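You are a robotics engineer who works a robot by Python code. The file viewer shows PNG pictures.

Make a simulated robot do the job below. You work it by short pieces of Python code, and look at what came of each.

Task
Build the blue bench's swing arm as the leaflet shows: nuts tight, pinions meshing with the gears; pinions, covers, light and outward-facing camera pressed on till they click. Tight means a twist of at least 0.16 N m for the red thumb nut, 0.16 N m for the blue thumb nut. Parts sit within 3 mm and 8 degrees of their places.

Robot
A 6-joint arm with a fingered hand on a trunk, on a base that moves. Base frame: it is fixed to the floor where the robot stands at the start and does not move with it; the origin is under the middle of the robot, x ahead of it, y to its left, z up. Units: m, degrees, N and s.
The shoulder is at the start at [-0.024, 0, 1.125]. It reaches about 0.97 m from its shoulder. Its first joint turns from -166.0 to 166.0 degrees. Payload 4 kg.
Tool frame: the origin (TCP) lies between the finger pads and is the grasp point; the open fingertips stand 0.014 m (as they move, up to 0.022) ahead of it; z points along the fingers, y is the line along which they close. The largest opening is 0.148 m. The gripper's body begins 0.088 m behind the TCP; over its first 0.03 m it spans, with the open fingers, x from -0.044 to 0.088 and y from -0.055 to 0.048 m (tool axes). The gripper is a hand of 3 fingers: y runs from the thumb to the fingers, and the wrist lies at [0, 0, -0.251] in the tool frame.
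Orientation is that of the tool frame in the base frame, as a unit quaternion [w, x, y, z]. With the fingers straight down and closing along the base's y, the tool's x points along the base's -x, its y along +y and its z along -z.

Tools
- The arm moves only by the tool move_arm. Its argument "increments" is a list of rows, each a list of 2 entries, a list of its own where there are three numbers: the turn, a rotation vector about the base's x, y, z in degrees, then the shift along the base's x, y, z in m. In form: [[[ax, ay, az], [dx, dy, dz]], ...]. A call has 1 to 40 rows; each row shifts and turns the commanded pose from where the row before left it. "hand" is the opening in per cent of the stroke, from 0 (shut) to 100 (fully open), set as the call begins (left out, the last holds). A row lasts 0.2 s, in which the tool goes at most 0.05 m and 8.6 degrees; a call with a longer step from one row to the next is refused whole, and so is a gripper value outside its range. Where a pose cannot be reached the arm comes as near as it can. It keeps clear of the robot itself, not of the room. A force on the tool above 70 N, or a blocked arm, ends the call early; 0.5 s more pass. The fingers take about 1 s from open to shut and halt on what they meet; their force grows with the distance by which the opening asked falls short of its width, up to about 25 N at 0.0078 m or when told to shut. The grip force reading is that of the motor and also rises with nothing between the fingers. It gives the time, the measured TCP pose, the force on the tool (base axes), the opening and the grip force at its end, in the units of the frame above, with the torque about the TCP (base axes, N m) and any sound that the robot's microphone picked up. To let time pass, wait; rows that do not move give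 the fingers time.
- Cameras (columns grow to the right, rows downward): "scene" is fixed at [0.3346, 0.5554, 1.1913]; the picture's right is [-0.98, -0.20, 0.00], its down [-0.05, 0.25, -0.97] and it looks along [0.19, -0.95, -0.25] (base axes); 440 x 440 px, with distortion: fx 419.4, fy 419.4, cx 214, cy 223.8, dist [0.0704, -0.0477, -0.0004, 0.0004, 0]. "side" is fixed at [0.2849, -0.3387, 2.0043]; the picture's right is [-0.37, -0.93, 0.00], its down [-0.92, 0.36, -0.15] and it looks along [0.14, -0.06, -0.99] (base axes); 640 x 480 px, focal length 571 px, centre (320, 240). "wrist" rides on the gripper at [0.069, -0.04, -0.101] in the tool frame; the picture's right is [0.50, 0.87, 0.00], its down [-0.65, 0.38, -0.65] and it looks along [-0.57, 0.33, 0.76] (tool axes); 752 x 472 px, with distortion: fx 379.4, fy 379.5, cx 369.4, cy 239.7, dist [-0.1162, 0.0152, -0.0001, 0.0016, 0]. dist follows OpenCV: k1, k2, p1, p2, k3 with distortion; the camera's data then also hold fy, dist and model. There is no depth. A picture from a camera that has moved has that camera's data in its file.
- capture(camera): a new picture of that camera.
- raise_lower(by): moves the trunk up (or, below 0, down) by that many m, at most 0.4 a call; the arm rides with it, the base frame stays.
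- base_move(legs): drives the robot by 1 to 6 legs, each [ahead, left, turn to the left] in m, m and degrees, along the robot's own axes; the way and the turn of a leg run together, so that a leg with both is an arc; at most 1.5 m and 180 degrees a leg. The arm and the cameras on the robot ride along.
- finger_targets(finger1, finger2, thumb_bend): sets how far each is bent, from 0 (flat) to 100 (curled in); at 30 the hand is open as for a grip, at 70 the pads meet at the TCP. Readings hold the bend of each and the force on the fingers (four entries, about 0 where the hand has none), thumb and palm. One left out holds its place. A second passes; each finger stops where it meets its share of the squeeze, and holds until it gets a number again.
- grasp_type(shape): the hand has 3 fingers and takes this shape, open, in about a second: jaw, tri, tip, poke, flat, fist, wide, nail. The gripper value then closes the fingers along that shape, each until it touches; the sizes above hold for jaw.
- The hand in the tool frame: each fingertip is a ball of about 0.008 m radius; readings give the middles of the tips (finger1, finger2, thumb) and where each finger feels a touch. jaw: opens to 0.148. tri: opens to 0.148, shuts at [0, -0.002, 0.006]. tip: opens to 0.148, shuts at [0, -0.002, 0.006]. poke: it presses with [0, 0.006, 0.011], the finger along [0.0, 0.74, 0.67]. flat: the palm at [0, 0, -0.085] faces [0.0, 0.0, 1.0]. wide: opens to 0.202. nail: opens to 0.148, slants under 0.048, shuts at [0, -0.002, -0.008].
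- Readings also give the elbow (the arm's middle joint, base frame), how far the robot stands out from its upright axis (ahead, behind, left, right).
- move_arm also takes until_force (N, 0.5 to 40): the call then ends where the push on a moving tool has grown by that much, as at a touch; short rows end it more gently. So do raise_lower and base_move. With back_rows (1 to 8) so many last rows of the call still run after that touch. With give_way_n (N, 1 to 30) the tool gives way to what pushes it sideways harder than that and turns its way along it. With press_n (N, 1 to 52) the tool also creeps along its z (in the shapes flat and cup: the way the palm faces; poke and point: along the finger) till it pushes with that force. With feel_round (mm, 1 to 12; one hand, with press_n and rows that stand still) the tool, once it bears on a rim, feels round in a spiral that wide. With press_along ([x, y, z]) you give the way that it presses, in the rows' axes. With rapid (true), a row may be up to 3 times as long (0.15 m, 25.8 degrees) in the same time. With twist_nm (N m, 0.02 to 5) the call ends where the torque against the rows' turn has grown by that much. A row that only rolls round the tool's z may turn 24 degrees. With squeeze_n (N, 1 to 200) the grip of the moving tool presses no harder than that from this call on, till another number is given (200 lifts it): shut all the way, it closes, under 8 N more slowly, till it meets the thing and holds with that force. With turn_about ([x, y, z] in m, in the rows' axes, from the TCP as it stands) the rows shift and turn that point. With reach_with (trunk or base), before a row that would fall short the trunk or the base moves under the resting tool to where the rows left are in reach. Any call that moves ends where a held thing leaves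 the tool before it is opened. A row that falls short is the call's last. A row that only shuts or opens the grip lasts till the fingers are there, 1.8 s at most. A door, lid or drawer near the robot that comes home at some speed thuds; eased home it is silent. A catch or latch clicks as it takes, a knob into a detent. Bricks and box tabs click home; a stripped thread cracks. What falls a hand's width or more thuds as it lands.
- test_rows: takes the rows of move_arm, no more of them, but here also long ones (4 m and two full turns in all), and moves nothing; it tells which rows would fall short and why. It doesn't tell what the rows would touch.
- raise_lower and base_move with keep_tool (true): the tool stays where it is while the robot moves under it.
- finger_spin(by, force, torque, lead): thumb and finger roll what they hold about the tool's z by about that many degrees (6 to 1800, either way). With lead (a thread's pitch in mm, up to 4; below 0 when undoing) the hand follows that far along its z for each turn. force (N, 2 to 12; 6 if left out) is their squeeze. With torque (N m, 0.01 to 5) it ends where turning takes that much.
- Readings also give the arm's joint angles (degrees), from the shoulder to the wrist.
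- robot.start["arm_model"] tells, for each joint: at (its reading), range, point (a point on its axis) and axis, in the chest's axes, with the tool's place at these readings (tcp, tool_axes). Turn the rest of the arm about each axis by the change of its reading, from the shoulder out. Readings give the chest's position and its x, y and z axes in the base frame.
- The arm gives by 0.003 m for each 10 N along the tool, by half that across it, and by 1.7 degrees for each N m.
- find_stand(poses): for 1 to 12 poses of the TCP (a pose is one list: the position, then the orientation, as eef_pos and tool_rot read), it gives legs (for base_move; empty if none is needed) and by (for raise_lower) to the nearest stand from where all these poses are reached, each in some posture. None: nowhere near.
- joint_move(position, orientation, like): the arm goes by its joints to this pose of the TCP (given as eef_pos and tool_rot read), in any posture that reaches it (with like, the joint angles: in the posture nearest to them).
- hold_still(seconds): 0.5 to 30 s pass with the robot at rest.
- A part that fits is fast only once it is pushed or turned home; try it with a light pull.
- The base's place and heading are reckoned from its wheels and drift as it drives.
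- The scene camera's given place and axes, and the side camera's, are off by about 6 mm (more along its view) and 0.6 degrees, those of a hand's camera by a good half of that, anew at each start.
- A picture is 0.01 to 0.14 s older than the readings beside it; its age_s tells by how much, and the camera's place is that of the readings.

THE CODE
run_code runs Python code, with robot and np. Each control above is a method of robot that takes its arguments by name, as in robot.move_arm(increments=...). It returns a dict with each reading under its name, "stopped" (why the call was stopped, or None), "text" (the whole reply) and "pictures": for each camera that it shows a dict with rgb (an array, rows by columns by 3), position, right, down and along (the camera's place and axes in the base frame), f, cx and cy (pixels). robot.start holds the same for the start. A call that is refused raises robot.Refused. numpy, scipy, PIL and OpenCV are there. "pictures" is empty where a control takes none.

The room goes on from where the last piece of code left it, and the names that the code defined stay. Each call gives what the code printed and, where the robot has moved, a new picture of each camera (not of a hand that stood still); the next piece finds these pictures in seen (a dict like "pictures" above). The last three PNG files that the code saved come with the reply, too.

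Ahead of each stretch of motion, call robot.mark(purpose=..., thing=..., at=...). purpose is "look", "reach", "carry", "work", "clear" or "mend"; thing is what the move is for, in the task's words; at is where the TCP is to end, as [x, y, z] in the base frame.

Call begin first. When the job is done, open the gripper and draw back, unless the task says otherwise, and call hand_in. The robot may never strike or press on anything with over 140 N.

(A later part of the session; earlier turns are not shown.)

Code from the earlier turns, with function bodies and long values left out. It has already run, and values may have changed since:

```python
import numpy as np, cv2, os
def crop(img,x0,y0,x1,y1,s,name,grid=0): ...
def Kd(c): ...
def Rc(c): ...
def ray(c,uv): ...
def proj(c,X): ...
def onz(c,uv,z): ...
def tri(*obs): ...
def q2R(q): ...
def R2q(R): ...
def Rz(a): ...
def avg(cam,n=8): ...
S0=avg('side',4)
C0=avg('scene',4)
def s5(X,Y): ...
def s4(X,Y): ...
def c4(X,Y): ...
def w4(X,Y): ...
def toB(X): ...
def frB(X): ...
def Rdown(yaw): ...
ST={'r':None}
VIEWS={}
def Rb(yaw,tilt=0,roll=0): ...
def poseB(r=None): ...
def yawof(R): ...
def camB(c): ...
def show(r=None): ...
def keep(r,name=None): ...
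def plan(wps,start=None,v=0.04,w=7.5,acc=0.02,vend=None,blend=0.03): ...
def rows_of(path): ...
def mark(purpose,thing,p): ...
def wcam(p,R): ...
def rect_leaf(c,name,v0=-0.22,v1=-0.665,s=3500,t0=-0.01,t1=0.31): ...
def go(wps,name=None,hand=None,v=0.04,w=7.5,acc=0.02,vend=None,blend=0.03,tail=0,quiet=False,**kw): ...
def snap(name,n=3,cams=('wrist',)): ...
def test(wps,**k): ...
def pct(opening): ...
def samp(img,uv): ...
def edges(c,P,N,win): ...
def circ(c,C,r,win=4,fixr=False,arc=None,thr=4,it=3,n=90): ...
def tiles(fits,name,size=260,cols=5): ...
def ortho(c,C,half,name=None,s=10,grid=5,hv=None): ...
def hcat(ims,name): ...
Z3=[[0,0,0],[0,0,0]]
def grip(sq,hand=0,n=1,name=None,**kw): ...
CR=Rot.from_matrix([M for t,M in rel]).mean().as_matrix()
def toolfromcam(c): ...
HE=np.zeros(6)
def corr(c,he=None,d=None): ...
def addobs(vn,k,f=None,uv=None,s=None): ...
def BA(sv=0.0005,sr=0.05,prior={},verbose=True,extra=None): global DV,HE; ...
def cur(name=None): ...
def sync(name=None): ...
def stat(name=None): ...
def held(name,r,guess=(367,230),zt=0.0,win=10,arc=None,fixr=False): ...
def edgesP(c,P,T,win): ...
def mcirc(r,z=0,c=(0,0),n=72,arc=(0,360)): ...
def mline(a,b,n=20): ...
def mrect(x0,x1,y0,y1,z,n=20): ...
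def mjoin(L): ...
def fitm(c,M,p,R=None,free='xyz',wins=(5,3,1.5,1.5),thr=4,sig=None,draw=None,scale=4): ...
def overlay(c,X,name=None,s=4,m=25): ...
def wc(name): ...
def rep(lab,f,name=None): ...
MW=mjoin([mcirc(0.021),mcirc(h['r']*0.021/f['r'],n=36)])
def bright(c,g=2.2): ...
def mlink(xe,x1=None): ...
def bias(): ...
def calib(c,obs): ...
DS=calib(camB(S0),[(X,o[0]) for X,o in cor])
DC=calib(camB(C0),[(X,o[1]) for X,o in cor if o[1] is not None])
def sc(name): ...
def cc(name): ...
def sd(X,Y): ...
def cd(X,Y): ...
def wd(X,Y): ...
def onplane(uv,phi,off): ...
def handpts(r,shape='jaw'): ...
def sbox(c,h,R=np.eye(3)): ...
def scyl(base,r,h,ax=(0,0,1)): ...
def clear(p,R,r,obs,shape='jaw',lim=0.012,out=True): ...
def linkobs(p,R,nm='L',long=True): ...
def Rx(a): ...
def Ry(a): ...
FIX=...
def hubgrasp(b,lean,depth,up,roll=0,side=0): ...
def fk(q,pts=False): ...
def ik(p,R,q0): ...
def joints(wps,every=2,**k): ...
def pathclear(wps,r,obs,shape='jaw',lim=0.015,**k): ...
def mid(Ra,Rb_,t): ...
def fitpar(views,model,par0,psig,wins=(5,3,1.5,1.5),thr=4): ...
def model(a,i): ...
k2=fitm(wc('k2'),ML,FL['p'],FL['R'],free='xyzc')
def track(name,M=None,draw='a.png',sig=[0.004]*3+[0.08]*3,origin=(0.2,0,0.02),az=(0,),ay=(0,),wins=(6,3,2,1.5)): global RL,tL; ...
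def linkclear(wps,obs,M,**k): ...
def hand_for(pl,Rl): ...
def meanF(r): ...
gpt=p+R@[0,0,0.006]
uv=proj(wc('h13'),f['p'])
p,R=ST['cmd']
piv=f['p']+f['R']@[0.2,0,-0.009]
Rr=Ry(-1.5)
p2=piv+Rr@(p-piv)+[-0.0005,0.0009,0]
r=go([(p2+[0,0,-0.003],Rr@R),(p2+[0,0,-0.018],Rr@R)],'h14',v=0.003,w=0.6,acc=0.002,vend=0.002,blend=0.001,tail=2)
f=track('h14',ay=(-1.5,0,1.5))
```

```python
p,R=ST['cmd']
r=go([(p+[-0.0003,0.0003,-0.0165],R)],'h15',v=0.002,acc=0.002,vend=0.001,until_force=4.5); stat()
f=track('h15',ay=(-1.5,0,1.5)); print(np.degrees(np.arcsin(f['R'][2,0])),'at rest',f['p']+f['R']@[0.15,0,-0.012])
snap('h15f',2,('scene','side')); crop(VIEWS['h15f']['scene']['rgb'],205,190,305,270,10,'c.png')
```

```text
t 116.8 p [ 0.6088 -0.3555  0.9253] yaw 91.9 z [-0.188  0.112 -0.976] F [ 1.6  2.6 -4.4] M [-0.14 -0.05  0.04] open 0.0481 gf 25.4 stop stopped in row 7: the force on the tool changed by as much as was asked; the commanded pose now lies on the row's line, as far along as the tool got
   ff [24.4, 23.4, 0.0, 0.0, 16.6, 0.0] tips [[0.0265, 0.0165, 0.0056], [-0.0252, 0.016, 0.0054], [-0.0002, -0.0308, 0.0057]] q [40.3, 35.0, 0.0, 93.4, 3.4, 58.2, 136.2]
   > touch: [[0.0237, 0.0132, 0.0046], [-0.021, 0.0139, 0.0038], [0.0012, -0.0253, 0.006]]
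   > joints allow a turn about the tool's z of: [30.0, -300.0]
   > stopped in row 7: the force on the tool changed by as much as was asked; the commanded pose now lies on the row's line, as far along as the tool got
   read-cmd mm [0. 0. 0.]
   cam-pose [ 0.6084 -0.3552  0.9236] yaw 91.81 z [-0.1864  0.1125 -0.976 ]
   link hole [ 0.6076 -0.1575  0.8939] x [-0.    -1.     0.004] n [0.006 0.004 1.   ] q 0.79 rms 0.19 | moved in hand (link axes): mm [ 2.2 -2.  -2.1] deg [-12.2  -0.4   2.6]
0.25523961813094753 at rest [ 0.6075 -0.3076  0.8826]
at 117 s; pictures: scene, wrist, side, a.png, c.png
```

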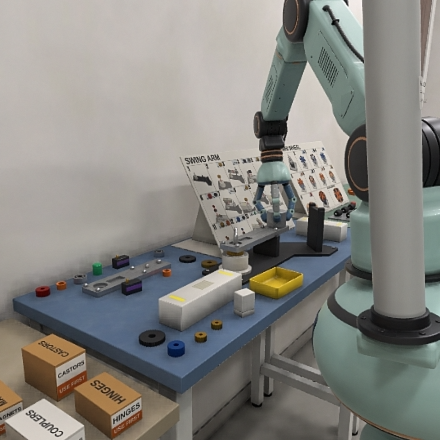

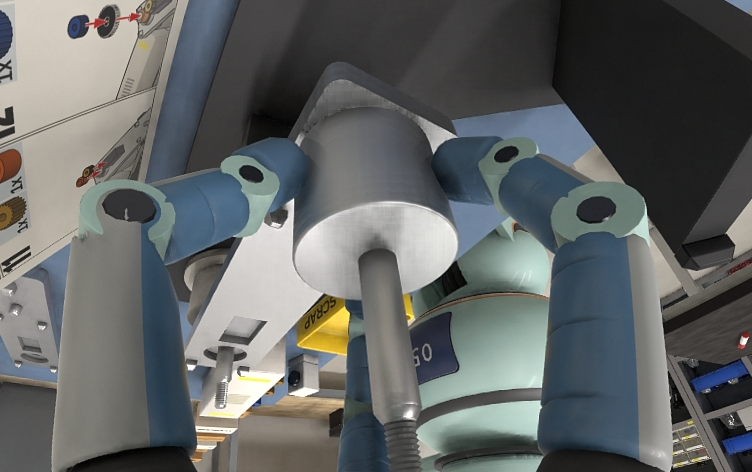

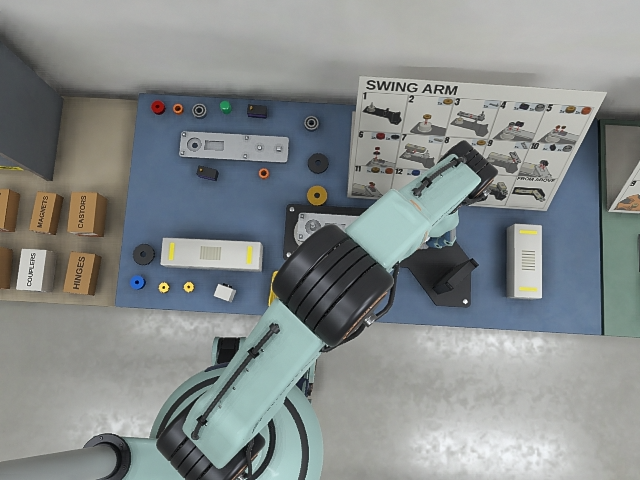

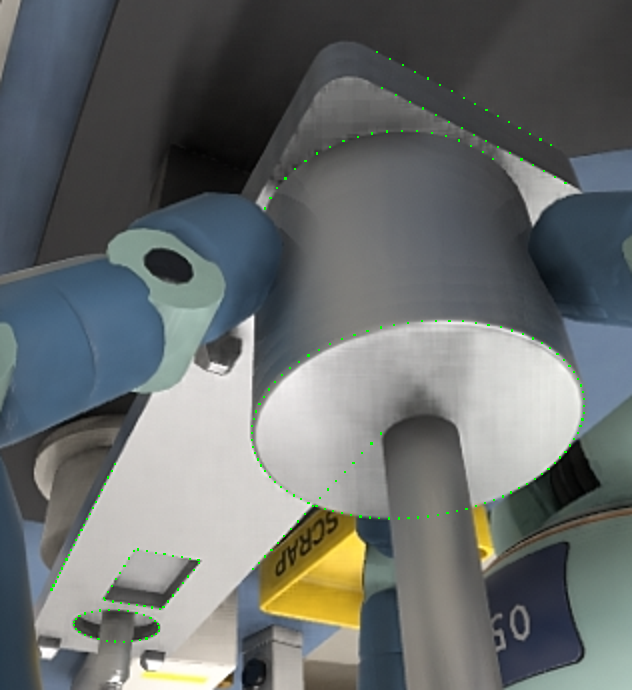

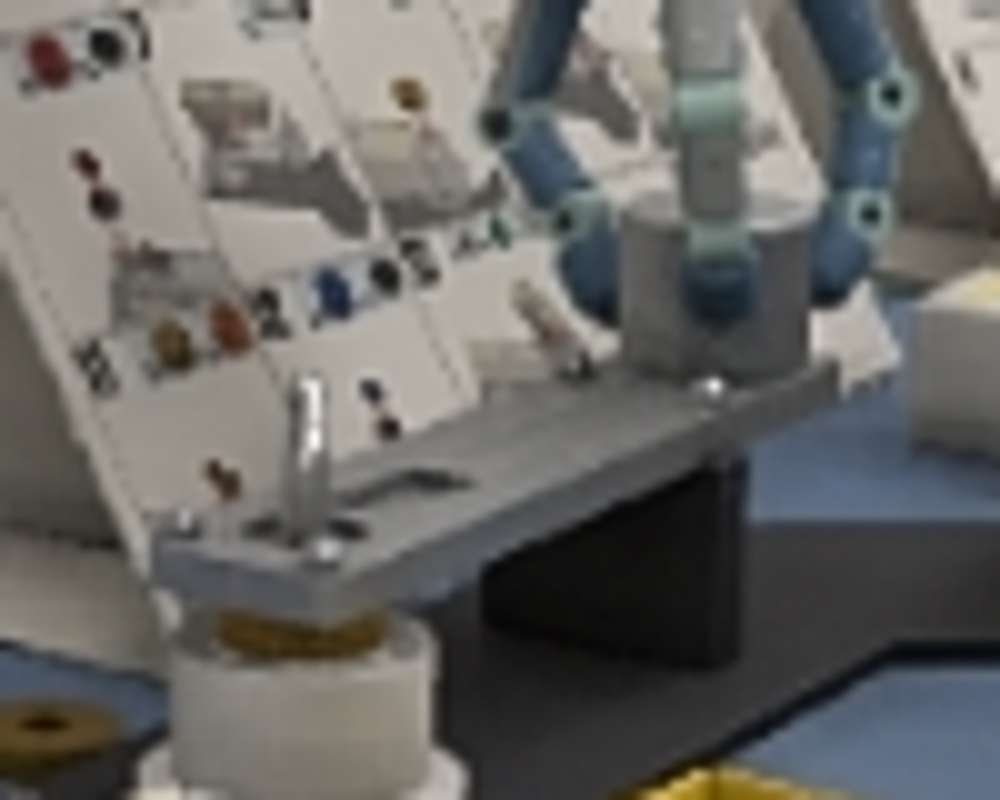

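```python
p,R=sync()
r=go([(p+[0.0007,0.0007,-0.001],R),(p+[0.0007,0.0007,-0.0068],R)],'h16',v=0.0015,acc=0.0015,vend=0.001,blend=0.0005,tail=2); stat(); print(toB(r['mean force']))
f=track('h16',ay=(-1.5,0,1.5)); print(np.degrees(np.arcsin(f['R'][2,0])),'at rest',f['p']+f['R']@[0.15,0,-0.012])
snap('h15f',2,('scene','side')); crop(VIEWS['h15f']['scene']['rgb'],205,190,305,270,10,'c.png')
```

```text
t 118.9 p [ 0.6089 -0.3564  0.9188] yaw 91.9 z [-0.185  0.113 -0.976] F [ 1.3  0.1 -1.9] M [-0.18 -0.09  0.02] open 0.0473 gf 24.8 stop None
   ff [25.8, 22.1, 0.0, 0.0, 17.0, 0.0] tips [[0.0265, 0.0165, 0.0056], [-0.0254, 0.0173, 0.005], [-0.0002, -0.0308, 0.0057]] q [40.2, 35.6, 0.0, 93.6, 3.6, 57.5, 136.2]
   > mean force: [0.72, -0.42, -1.55]
   > touch: [[0.0233, 0.0153, 0.0056], [-0.0212, 0.0147, 0.0043], [0.0006, -0.0251, 0.006]]
   > joints allow a turn about the tool's z of: [30.0, -300.0]
   read-cmd mm [-0.2 -1.9  2. ]
   cam-pose [ 0.6075 -0.3558  0.9191] yaw 91.78 z [-0.1825  0.1133 -0.9766]
[ 0.83   -0.0773 -1.55  ]
   link hole [ 0.6065 -0.1582  0.8906] x [ 0.001 -1.    -0.001] n [ 0.001 -0.001  1.   ] q 0.81 rms 0.20 | moved in hand (link axes): mm [ 2.4 -2.2 -2.1] deg [-12.1  -0.1   2.6]
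-0.08373685153547217 at rest [ 0.6066 -0.3082  0.8784]
at 119 s; pictures: scene, wrist, side, a.png, c.png
```

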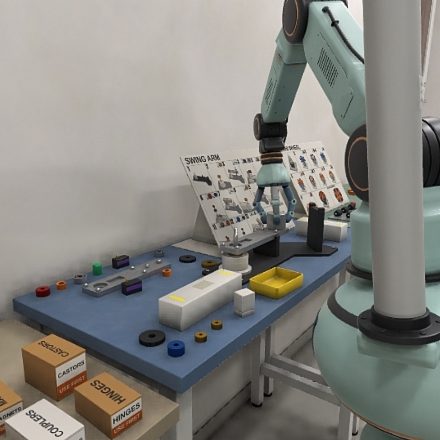

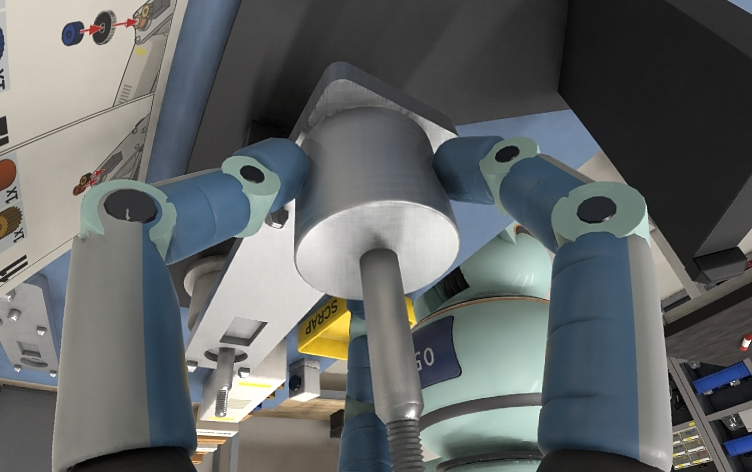

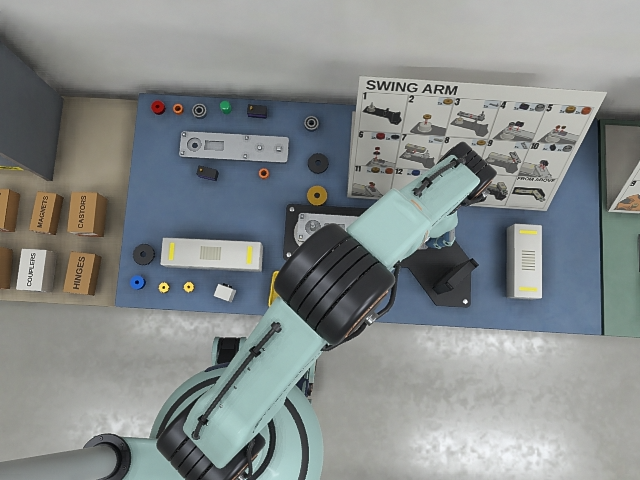

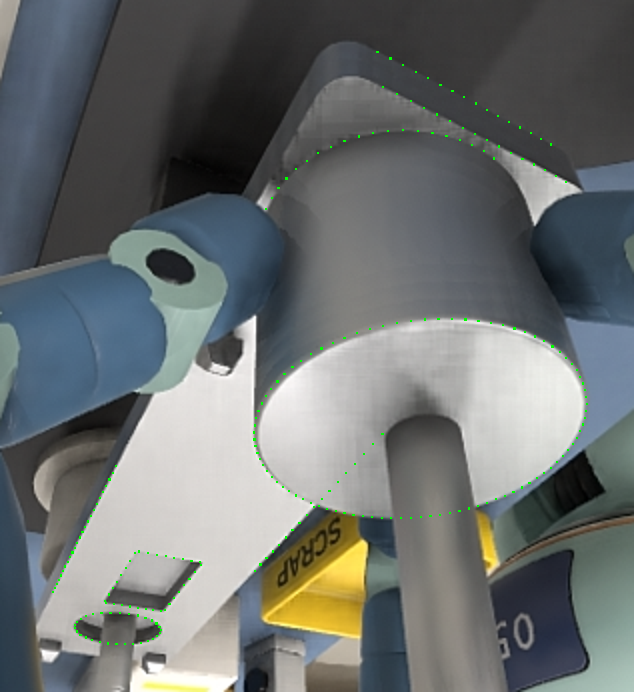

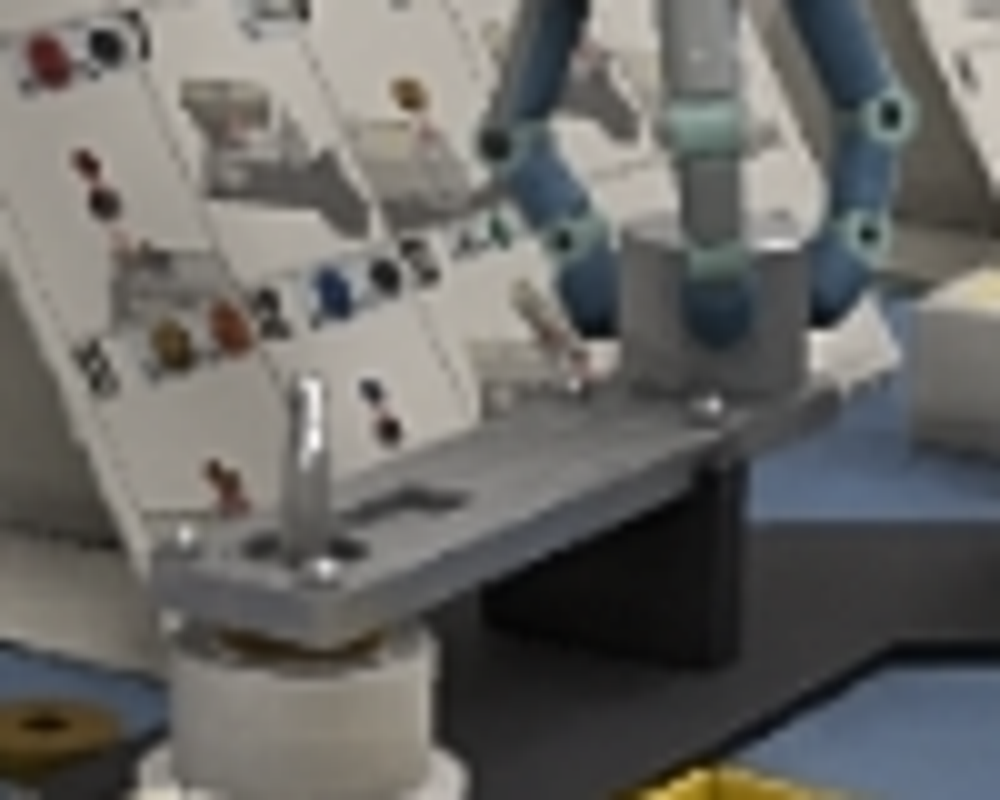

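```python
from scipy.ndimage import gaussian_filter
def wallimg(c,u,vs,zs):
    vv,zz=np.meshgrid(vs,zs); X=np.c_[np.full(vv.size,u),vv.ravel(),zz.ravel()]
    uv=proj(c,X).reshape(vv.shape+(2,)).astype(np.float32); g=cv2.remap(c['rgb'].astype(np.float32),uv[...,0],uv[...,1],cv2.INTER_LINEAR,borderValue=0)
    m=(g.min(2)>120)&(np.ptp(g,axis=2)<22); m=cv2.erode(m.astype(np.uint8),np.ones((9,9)))>0
    g=np.log(g.mean(2)+1); nb=lambda s: gaussian_filter(g*m,s)/np.maximum(gaussian_filter(m*1.,s),1e-3)
    return (nb(1.5)-nb(7))*m,m
vs=np.arange(0.3,-0.22,-0.002); zs=np.arange(1.05,0.86,-0.002)
Cs=corr(camB(C0),np.zeros(6),DC); Ss=corr(camB(S0),np.zeros(6),DS)
for u in np.arange(0.89,0.96,0.005):
    I={k:wallimg(c,u,vs,zs) for k,c in dict(w1=wc('w1'),nail=wc('nail'),k1=wc('k1'),sc=Cs,sd=Ss,s1=wc('s1'),k2=wc('k2')).items()}
    o=[]
    for a,b in [('w1','nail'),('nail','k1'),('nail','sc'),('k1','sc'),('s1','k1'),('s1','sc'),('nail','k2'),('sc','sd')]:
        m=I[a][1]&I[b][1]; o.append(np.corrcoef(I[a][0][m],I[b][0][m])[0,1] if m.sum()>300 else np.nan)
    print('%.3f'%u,np.round(o,2))
hcat([crop(wc('k2')['rgb'],390,215,510,325,6,None,grid=10),crop(wc('w1')['rgb'],10,85,140,195,6,None,grid=10)],'a.png')
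```

```text
0.890 [0.72 0.26 0.37 0.39 0.16 0.08  nan 0.06]
0.895 [0.65 0.19 0.28 0.31 0.22 0.07  nan 0.22]
0.900 [0.5  0.13 0.17 0.24 0.34 0.07  nan 0.33]
0.905 [0.28 0.49 0.1  0.18 0.41 0.06  nan 0.47]
0.910 [0.16 0.49 0.08 0.18 0.51 0.03  nan 0.75]
0.915 [0.13 0.44 0.07 0.17 0.59 0.01  nan 0.76]
0.920 [ 0.15  0.38  0.06  0.17  0.53 -0.     nan  0.58]
0.925 [ 0.15  0.32  0.06  0.16  0.48 -0.01   nan  0.39]
0.930 [ 0.15  0.28  0.07  0.16  0.46 -0.     nan  0.29]
0.935 [0.1  0.25 0.04 0.15 0.46 0.    nan 0.26]
0.940 [0.07 0.19 0.03 0.12 0.43 0.02  nan 0.24]
0.945 [0.05 0.14 0.   0.11 0.35 0.03  nan 0.2 ]
0.950 [ 0.04  0.06 -0.02  0.11  0.27  0.04   nan  0.15]
0.955 [ 0.05  0.02 -0.01  0.09  0.22  0.04   nan  0.11]
at 119 s; pictures: a.png
```

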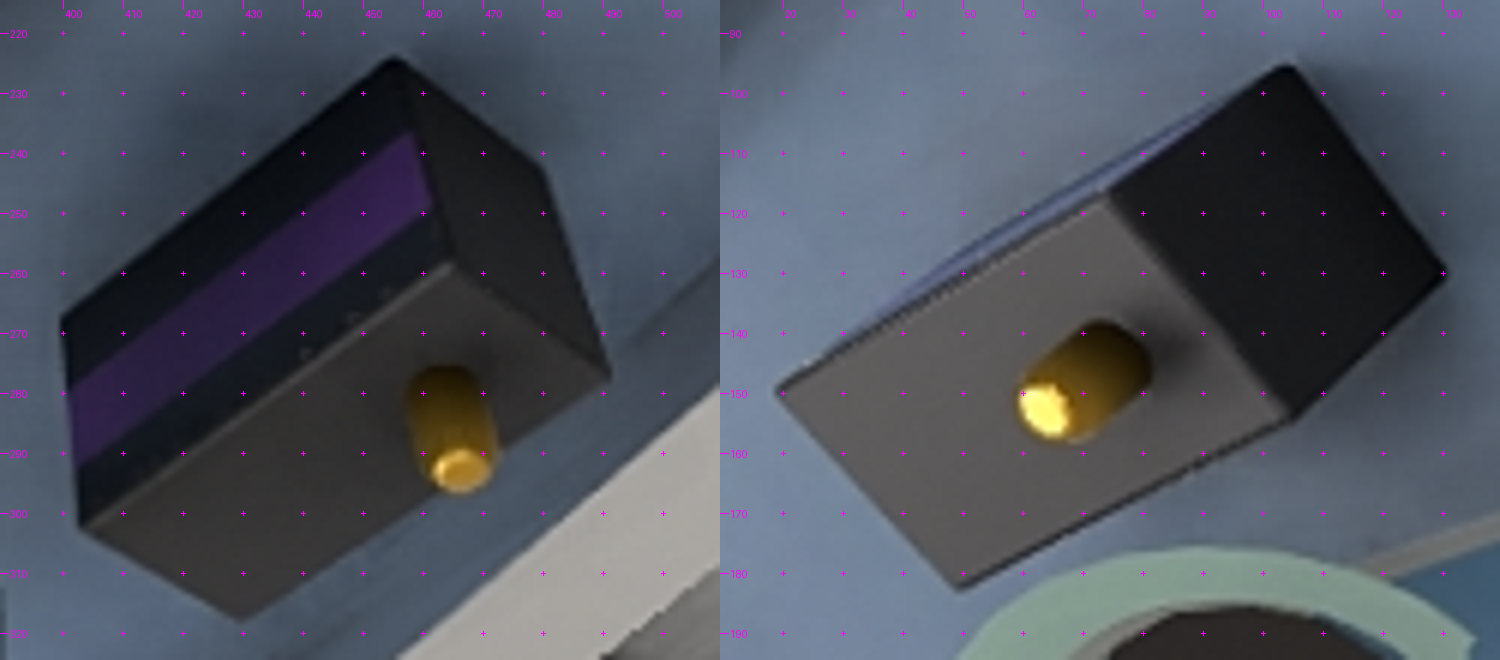

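```python
FIX['wall']=sbox([1.011,0,1],[0.1,2,1])
k2c,w1c=wc('k2'),wc('w1')
Q={}
for nm,a,b in [('A',(464.5,258),(73.5,116)),('B',(491,277),(104.5,154.5)),('C',(429.5,318),(49.5,183)),('D',(402.5,302.5),(19,149.5)),('A0',(455,224),(104,95)),('st',(466.3,292.5),(63.5,152.7)),('sb',(463.5,280),(74,145))]:
    Q[nm],res=tri((k2c,a),(w1c,b)); print(nm,Q[nm],res)
print(np.linalg.norm(Q['A']-Q['B']),np.linalg.norm(Q['A']-Q['D']),np.linalg.norm(Q['B']-Q['C']))
def smodel(a,i=0):
    l,w,h,sx,sh=a
    return mjoin([mrect(-l/2,l/2,-w/2,w/2,0,14),mcirc(0.0021,sh,(sx,0),n=12),mline((l/2,w/2,0),(l/2,w/2,-h),8),mline((l/2,-w/2,0),(l/2,-w/2,-h),8),mline((l/2,-w/2,-h),(l/2,w/2,-h),8)])
cen=(Q['A']+Q['B']+Q['C']+Q['D'])/4; d=Q['A']-Q['D']+Q['B']-Q['C']; ya=np.degrees(np.arctan2(d[1],d[0])); print(cen,ya)
par,ps=fitpar([(k2c,cen,Rz(ya)),(w1c,cen,Rz(ya)),(wc('k1'),cen,Rz(ya))],smodel,np.array([0.04,0.02,0.026,0.010,0.009]),np.array([0.001,0.001,0.003,0.002,0.002]),wins=(3,2,1.5),thr=2); print(par,[ (p_,np.degrees(np.arctan2(R_[1,0],R_[0,0]))) for p_,R_ in ps])
hcat([overlay(c_,smodel(par)[0]@R_.T+p_,None,s=4,m=12) for c_,(p_,R_) in zip((k2c,w1c,wc('k1')),ps)],'a.png')
# pocket and recess depth
c=wc('k2'); 
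for d in (0.004,0.005,0.006,0.007):
    a=fitm(c,mline((0.0218,-0.009,-d),(0.0218,0.009,-d),20),k2['p'],k2['R'],free='z',wins=(1.5,1)); b=fitm(c,mcirc(0.0063,-d,n=30),k2['p'],k2['R'],free='z',wins=(1.5,1))
    print(d,'pocket',d-(a['p']-k2['p'])[2],a['q'],'recess',d-(b['p']-k2['p'])[2],b['q'])
```

```text
A [0.7117 0.0996 0.8455] [array([-0. ,  0.2]), array([ 0.1, -0.2])]
B [0.7306 0.0961 0.8452] [array([-0.1,  0.5]), array([ 0.3, -0.5])]
C [0.7242 0.0576 0.8447] [array([-0. ,  0.2]), array([ 0.1, -0.2])]
D [0.7053 0.0611 0.8449] [array([-0.,  0.]), array([ 0., -0.])]
A0 [0.7118 0.0995 0.8218] [array([-0. ,  0.2]), array([ 0.1, -0.2])]
st [0.7195 0.0891 0.8539] [array([-0.1,  0.4]), array([ 0.2, -0.3])]
sb [0.7197 0.089  0.8464] [array([-0.1,  0.7]), array([ 0.4, -0.6])]
0.01923168586891977 0.03900288616630886 0.03900263589470249
[0.718  0.0786 0.8451] 80.67698401127721
[0.0391 0.0196 0.0241 0.0107 0.0084] [(array([0.7183, 0.0784, 0.8448]), np.float64(80.56754662495051)), (array([0.7179, 0.0783, 0.8452]), np.float64(80.10789916102941)), (array([0.7176, 0.0779, 0.8447]), np.float64(80.56720991368185))]
0.004 pocket 0.004497036186383859 0.6 recess 0.0045981335501306085 0.26666666666666666
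0.005 pocket 0.006099834024632762 0.8 recess 0.006022734637327938 1.0
0.006 pocket 0.006100660139744302 0.8 recess 0.006023461378180545 1.0
0.007 pocket 0.006102188590468066 0.8 recess 0.006024283793610413 1.0
at 119 s; pictures: a.png
```

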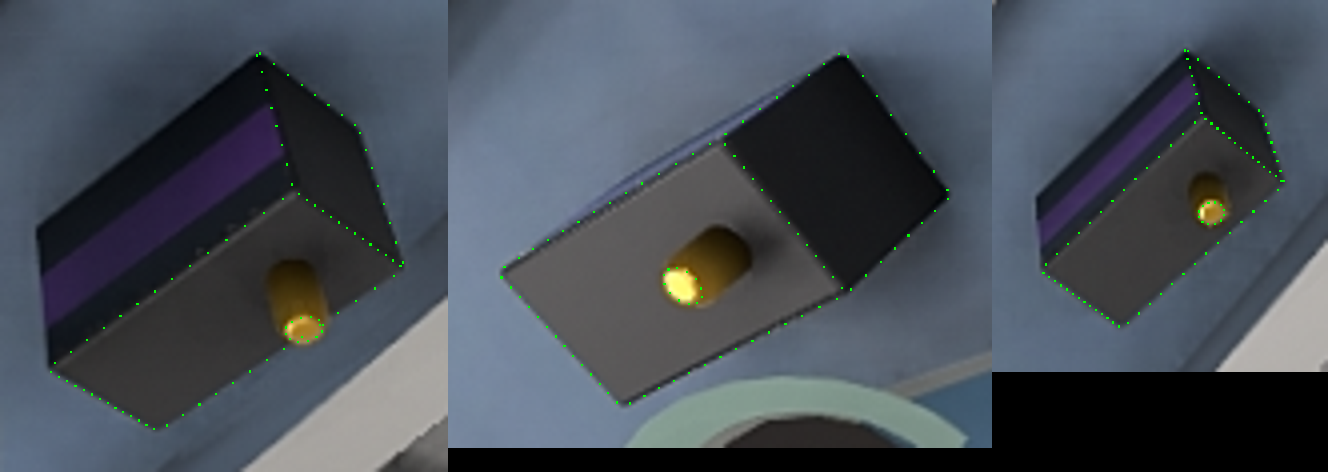

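```python
L1p=np.array([0.6068,-0.1555,0.8897]); L1R=Rz(-90)
FIX.update(linkobs(L1p,L1R,'L1'))
L2p=np.array([0.7790,0.1110,0.8325]); L2R=Rz(-89.6)
f=fitm(wc('k1'),mlink(0.2,0.19),L2p,L2R,free='xyzc',wins=(4,2,1.5)); rep('short link',f); L2p,L2R=f['p'],f['R']
LOOSE=linkobs(L2p,L2R,'L2',long=False); LOOSE['cover']=sbox([0.547,0.049,0.842],[0.028,0.1,0.022])
SP=np.array([0.718,0.0783,0.8452]); SY=80.4
MS=smodel([0.0393,0.0196,0.0241,0.0107,0.0084])
Rs=Rb(SY-180); gs=SP+[0,0,-0.007]-Rs@[0,-0.0085,0.006]
clear(gs,Rs,0.028,{**FIX,**LOOSE,'servo':sbox(SP-[0,0,0.0125],[0.02,0.01,0.0125],Rz(SY))})
p,R=sync()
mark('clear','long link',[p[0]+0.005,p[1],1.025])
r=keep(robot.move_arm(increments=[Z3]*3,hand=pct(0.07))); show()
wp=[([p[0]+0.002,p[1],1.035],Rb(-268,-5)),([0.66,-0.16,1.02],Rb(-200)),([gs[0],gs[1]-0.01,0.95],Rb(SY-185)),([gs[0],gs[1],0.875],Rs)]
pathclear(wp,0.043,{**FIX,**LOOSE})
```

```text
short link p [0.7792 0.1124 0.8317] yaw -89.68 n [0. 0. 1.] q 1.00 rms 0.18
   clr L2plate:f1tip 0.8 servo:thtip 1.8 bench:f1tip 10.0
t 120.4 p [ 0.6081 -0.3559  0.9179] yaw 91.9 z [-0.185  0.113 -0.976] F [-0.1 -0.4  0.3] M [ 0.01 -0.02  0.  ] open 0.0706 gf 0.0 stop None
   ff [0.0, 0.0, 0.0, 0.0, 0.0, 0.1] tips [[0.0374, 0.022, 0.0062], [-0.0372, 0.0216, 0.0059], [-0.0003, -0.043, 0.0062]] q [40.3, 35.5, 0.0, 93.8, 3.6, 57.2, 136.1]
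   > mean force: [0.7, -0.28, 0.24]
   > joints allow a turn about the tool's z of: [30.0, -300.0]
   path L1thr body 6.5 [ 0.608 -0.356  0.919]
   path L1hub thtip 8.3 [ 0.608 -0.356  0.919]
   path L1plate thtip 13.3 [ 0.608 -0.356  0.919]
at 120 s; pictures: scene, wrist, side
```

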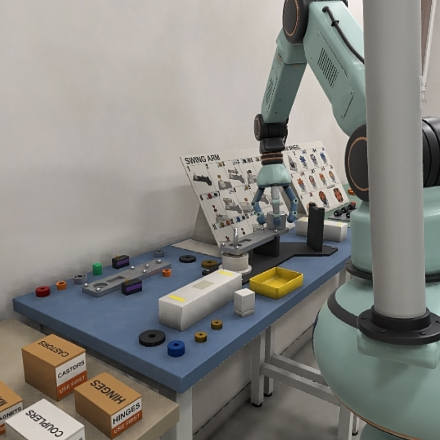

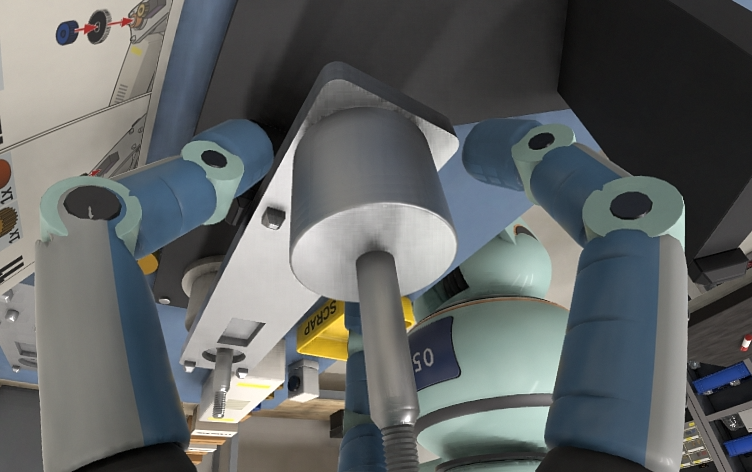

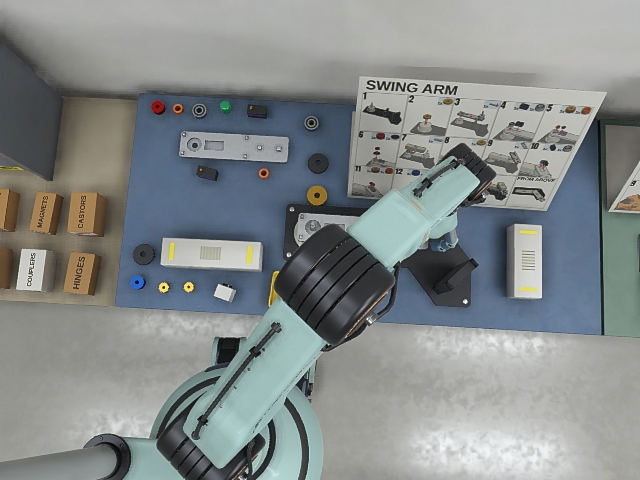

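```python
mark('reach','servo',gs)
r=go(wp,'v1',vend=0.006); stat()
f=fitm(wc('v1'),MS,SP,Rz(SY),free='xyzc',wins=(7,4,2,1.5),thr=2,draw='a.png',scale=5,sig=[0.002,0.002,0.001,0.02]); rep('servo',f,'v1')
fl=fitm(wc('v1'),mlink(0.2,0.19),L2p,L2R,free='xyzc',wins=(4,2,1.5)); rep('short link',fl)
```

```text
t 126.5 p [0.727  0.0778 0.8733] yaw -99.5 z [ 0.002  0.003 -1.   ] F [-0.4 -0.5  0. ] M [0.   0.01 0.  ] open 0.0706 gf 0.0 stop None
   ff [0.1, 0.0, 0.1, 0.0, 0.0, 0.0] tips [[0.0374, 0.022, 0.0062], [-0.0372, 0.0216, 0.0059], [-0.0003, -0.043, 0.0062]] q [-12.9, 33.7, 0.0, 103.3, -2.7, 35.4, 24.7]
   > joints allow a turn about the tool's z of: [140.0, -190.0]
   read-cmd mm [ 0.6  0.9 -1.7]
   cam-pose [0.7286 0.0784 0.872 ] yaw -99.52 z [ 0.0025  0.0022 -1.    ]
   servo p [0.719  0.0777 0.8436] yaw 80.24 n [0. 0. 1.] q 0.87 rms 0.26 tool mm [-2.3  -9.42 28.39]
   short link p [0.7805 0.1122 0.8305] yaw -89.51 n [0. 0. 1.] q 0.72 rms 0.22
at 127 s; pictures: scene, wrist, side, a.png
```

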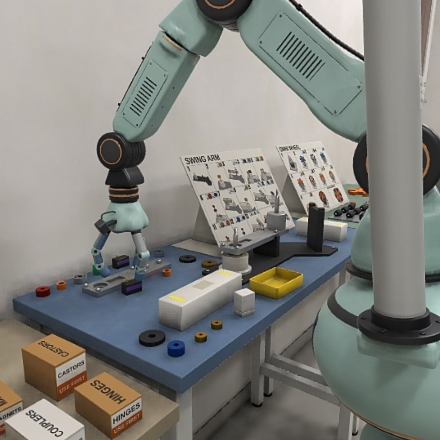

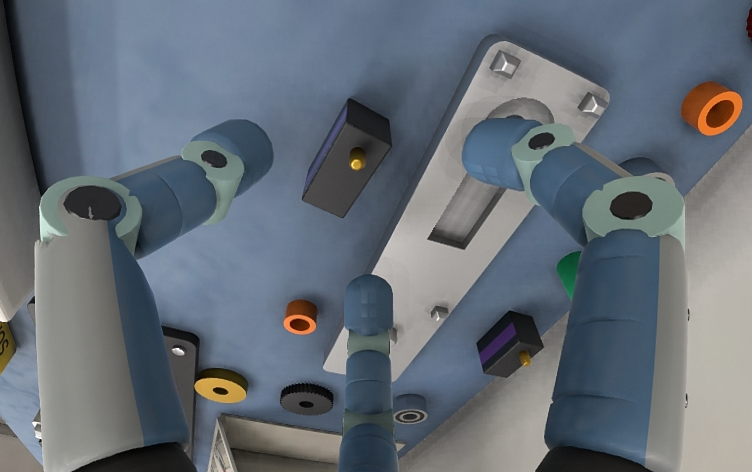

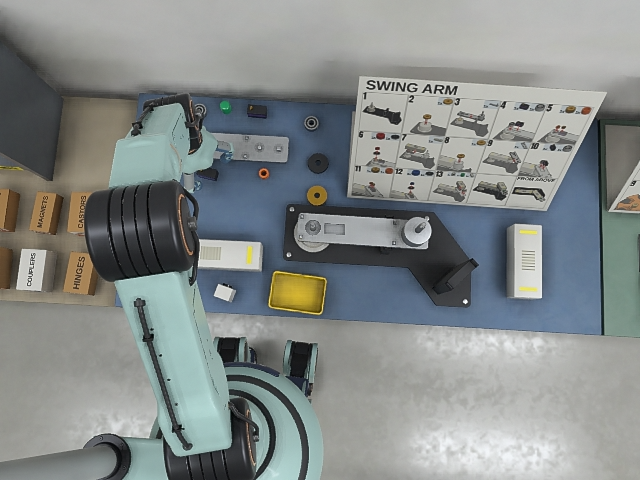

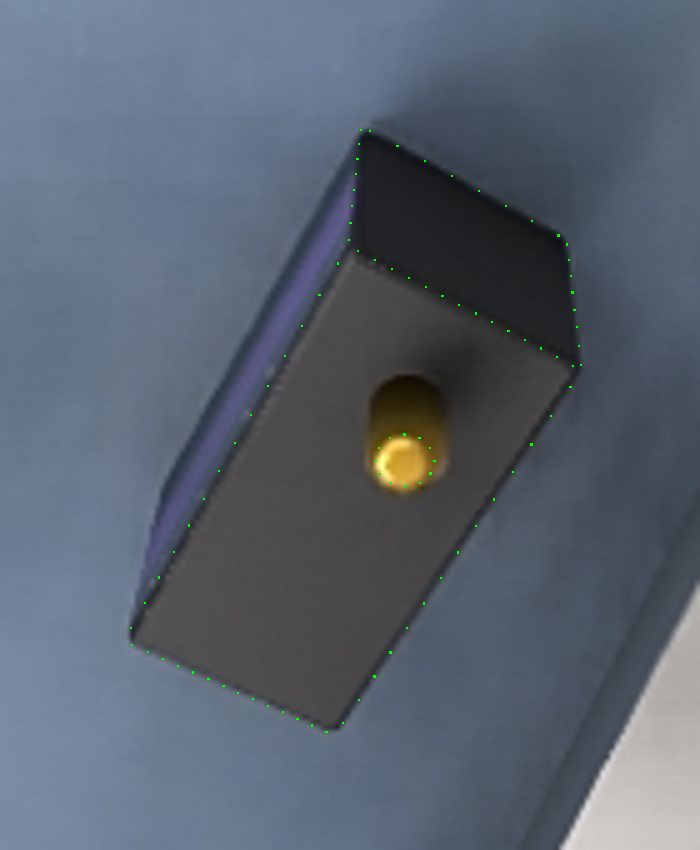

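```python
def circum(T):
    T=np.array(T)[:,:2]; A=2*(T[1:]-T[0]); b=(T[1:]**2).sum(1)-(T[0]**2).sum(); return np.linalg.solve(A,b)
for nm,guess in (('w1g',[0.794,0.19,0.828]),('w2l3',[0.7248,0.1965,0.8465]),('w2h',[0.6054,-0.1541,0.9559])):
    ff=fitm(wc(nm),MW,guess,free='xyzab',wins=(7,4,2,1.5)); p,R=cur(nm); print(nm,(R.T@(ff['p']-p))*1000,ff['q'],'tips centre',circum(VIEWS[nm]['tips'])*1000)
```

```text
w1g [ 0.5496 -0.0932  7.0968] 0.8333333333333334 tips centre [0.2584 1.5266]
w2l3 [ 0.8371 -1.995  -7.5612] 0.8333333333333334 tips centre [-1.3084 -0.6991]
w2h [ 1.0436 -1.862  -7.3904] 0.8055555555555556 tips centre [ 0.0295 -0.856 ]
at 127 s; pictures: none, as the robot has not moved
```

```python
HE=HE.copy(); HE[:3]+=CR.T@np.array([-0.00147,0.00085,0])
SH1=np.array([0.6067,-0.1563,0.9315]); L1p=np.array([0.6067,-0.1563,0.8897]); FIX.update(linkobs(L1p,L1R,'L1'))
def rel_goal(name,X,t,R=None):
    "hand pose that puts the bench point X (as seen in that picture) at t in tool axes"
    p0,R0=cur(name); R=R0 if R is None else R; return np.array(X)-R@np.array(t)-p0
f=fitm(wc('v1'),MS,f['p'],f['R'],free='xyzc',wins=(5,3,2,1.5),thr=2,sig=[0.002,0.002,0.001,0.02]); rep('servo',f,'v1')
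p,R=sync('v1'); Rs=Rb(80.3-180)
d=rel_goal('v1',f['p']+[0,0,-0.007],[0,-0.0085,0.006],Rs); print(d)
r=go([(p+d*[1,1,0.3],Rs),(p+d,Rs)],'v2',hand=pct(0.041),v=0.005,acc=0.002,vend=0.003,blend=0.004,until_force=3); stat()
f=fitm(wc('v2'),MS,f['p'],f['R'],free='xyzc',wins=(5,3,2,1.5),thr=2,sig=[0.002,0.002,0.001,0.02]); rep('servo',f,'v2')
if not r['stopped']:
    r=grip(10,n=3,name='v3')
    f=fitm(wc('v3'),MS,f['p'],f['R'],free='xyzabc',wins=(7,4,2,1.5),thr=2,draw='a.png',scale=5,sig=[0.002,0.002,0.001,0.02,0.02,0.03]); rep('servo',f,'v3')
```

```text
servo p [0.7196 0.0761 0.8436] yaw 80.24 n [0. 0. 1.] q 0.87 rms 0.26 tool mm [-3.78 -8.56 28.41]
[-0.0006 -0.0037 -0.0294]
t 128.5 p [0.7281 0.0749 0.8441] yaw -99.6 z [ 0.002  0.003 -1.   ] F [ 0.5  0.  -0.2] M [ 0.01  0.   -0.01] open 0.0414 gf 0.0 stop None
   ff [0.0, 0.0, 0.1, 0.1, 0.0, 0.0] tips [[0.0241, 0.0141, 0.006], [-0.0248, 0.0141, 0.0053], [-0.0003, -0.0281, 0.005]] q [-12.4, 36.8, 0.0, 103.4, -2.8, 32.1, 24.5]
   > joints allow a turn about the tool's z of: [140.0, -190.0]
   read-cmd mm [0.2 0.2 1.5]
   cam-pose [0.7281 0.0749 0.8453] yaw -99.78 z [ 0.0032  0.0027 -1.    ]
   servo p [0.7193 0.0758 0.8451] yaw 80.17 n [0. 0. 1.] q 0.78 rms 0.26 tool mm [-0.6  -8.85  0.21]
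t 130.0 p [0.7279 0.0749 0.8439] yaw -99.6 z [ 0.002  0.003 -1.   ] F [ 0.8  0.2 -0.1] M [-0.03  0.01  0.  ] open 0.0264 gf 9.9 stop None
   ff [4.4, 4.9, 0.0, 0.0, 9.3, 0.1] tips [[0.0119, 0.0101, 0.0027], [-0.0113, 0.0086, 0.0032], [0.0002, -0.0222, 0.0051]] q [-12.4, 36.8, 0.0, 103.4, -2.8, 32.1, 24.5]
   > mean force: [-0.18, -0.16, 0.09]
   > touch: [[0.0109, 0.0038, 0.0036], [-0.0108, 0.0048, 0.0038], [-0.0003, -0.0157, 0.0055]]
   > joints allow a turn about the tool's z of: [140.0, -190.0]
   servo p [0.7208 0.0755 0.8461] yaw 79.65 n [-0.066 -0.001  0.998] q 0.73 rms 0.26 tool mm [-0.66 -7.04 -0.9 ]
at 130 s; pictures: scene, wrist, side, a.png
```

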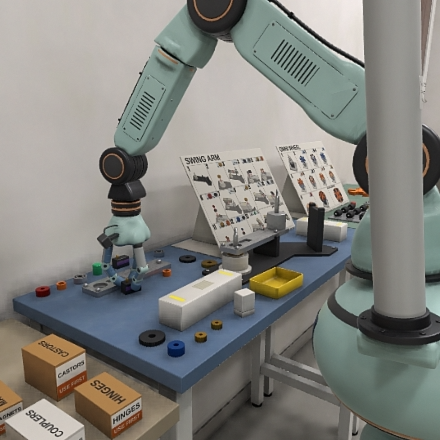

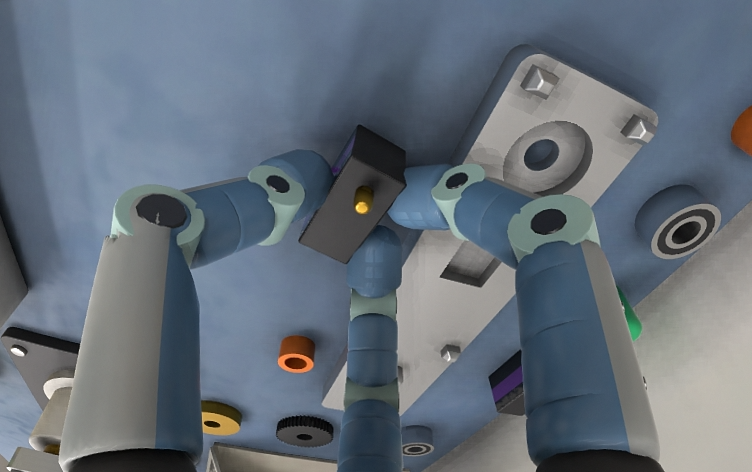

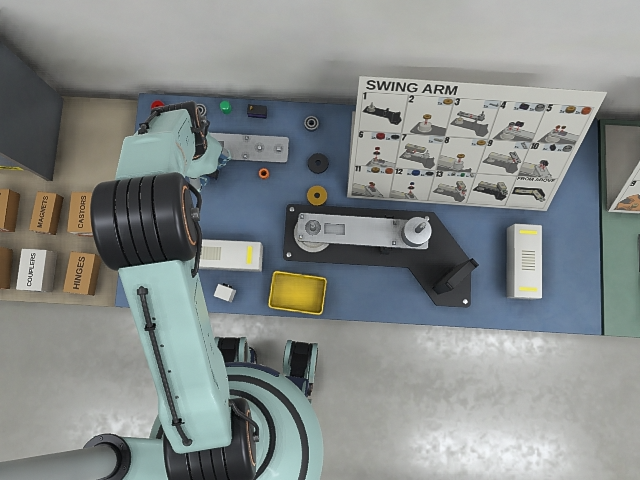

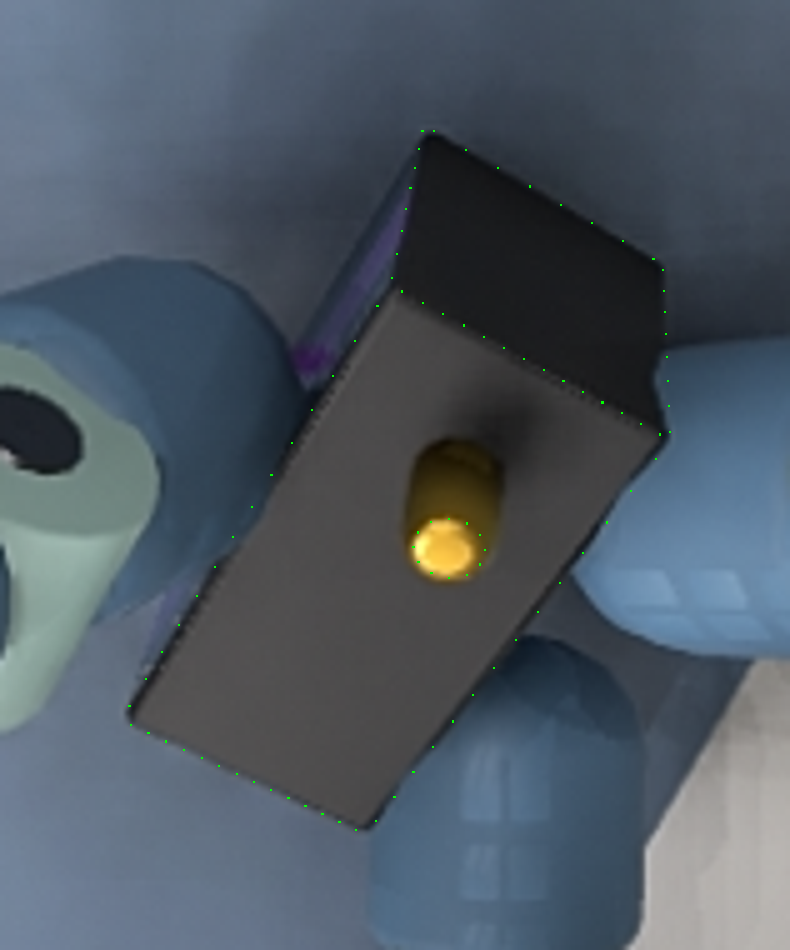

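```python
HP={}
def setheld(f,name):
    p,R=cur(name); HP['t']=R.T@(f['p']-p); HP['R']=R.T@f['R']
def hand_for(pl,Rl):
    R=Rl@HP['R'].T; return np.array(pl)-R@HP['t'],R
def fitheld(name,M,free='xyzabc',wins=(6,3,2,1.5),thr=2,sig=[0.003,0.003,0.003,0.06,0.06,0.06],draw=None,scale=4,lab='held',upd=True):
    p,R=cur(name); f=fitm(wc(name),M,p+R@HP['t'],R@HP['R'],free=free,wins=wins,thr=thr,sig=sig[:len(free)] if sig else None,draw=draw,scale=scale); rep(lab,f,name)
    if upd: setheld(f,name)
    return f
setheld(f,'v3'); p,R=sync('v3')
PK=L1p+L1R@[0.0424,0,0]
pt,Rt=hand_for(PK+[0,0,0.0345],Rz(90))
wp=[(p+[0,0,0.05],R),([0.66,-0.10,0.965],Rt),(pt+[0.003,0,0.03],Rt),(pt,Rt)]
pathclear(wp,0.02,{**FIX,**LOOSE})
mark('carry','servo',pt+[0,0,-0.016])
r=go(wp,'v4',v=0.035,acc=0.01,vend=0.004); stat()
fs=fitheld('v4',MS,draw=True,lab='servo')
ML1=mlink(0.228,0.17)
fl=fitm(wc('v4'),ML1,L1p,L1R,free='xyzc',wins=(7,4,2,1.5),draw=True,scale=2); rep('link',fl)
hcat([fs['im'],fl['im']],'a.png')
```

```text
path L2plate f1tip 4.1 [0.728 0.075 0.845]
   path bench thtip 10.9 [0.728 0.075 0.845]
   path sh1 f1dist 11.5 [ 0.614 -0.198  0.923]
t 133.6 p [ 0.6128 -0.1967  0.9211] yaw -89.4 z [-0.068 -0.011 -0.998] F [ 0.3 -0.1 -0.3] M [ 0.04  0.04 -0.02] open 0.0254 gf 10.3 stop None
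   ff [5.2, 4.5, 0.0, 0.0, 9.8, 0.0] tips [[0.0091, 0.01, 0.0024], [-0.0088, 0.0083, 0.0028], [0.0004, -0.0218, 0.0056]] q [22.5, 20.5, 0.0, 119.2, 1.3, 36.7, -24.0]
   > touch: [[0.0083, 0.0041, 0.0051], [-0.009, 0.0027, 0.0047], [0.0006, -0.0158, 0.0054]]
   > joints allow a turn about the tool's z of: [190.0, -150.0]
   read-cmd mm [-0.8  1.3 -1.8]
   cam-pose [ 0.6142 -0.1982  0.92  ] yaw -89.41 z [-0.0687 -0.0101 -0.9976]
   servo p [ 0.607  -0.1994  0.9213] yaw 89.05 n [-0.035 -0.017  0.999] q 0.83 rms 0.28 tool mm [-1.12 -7.31 -0.73]
   link p [ 0.6086 -0.1565  0.889 ] yaw -90.07 n [0. 0. 1.] q 0.49 rms 0.26
at 134 s; pictures: scene, wrist, side, a.png
```

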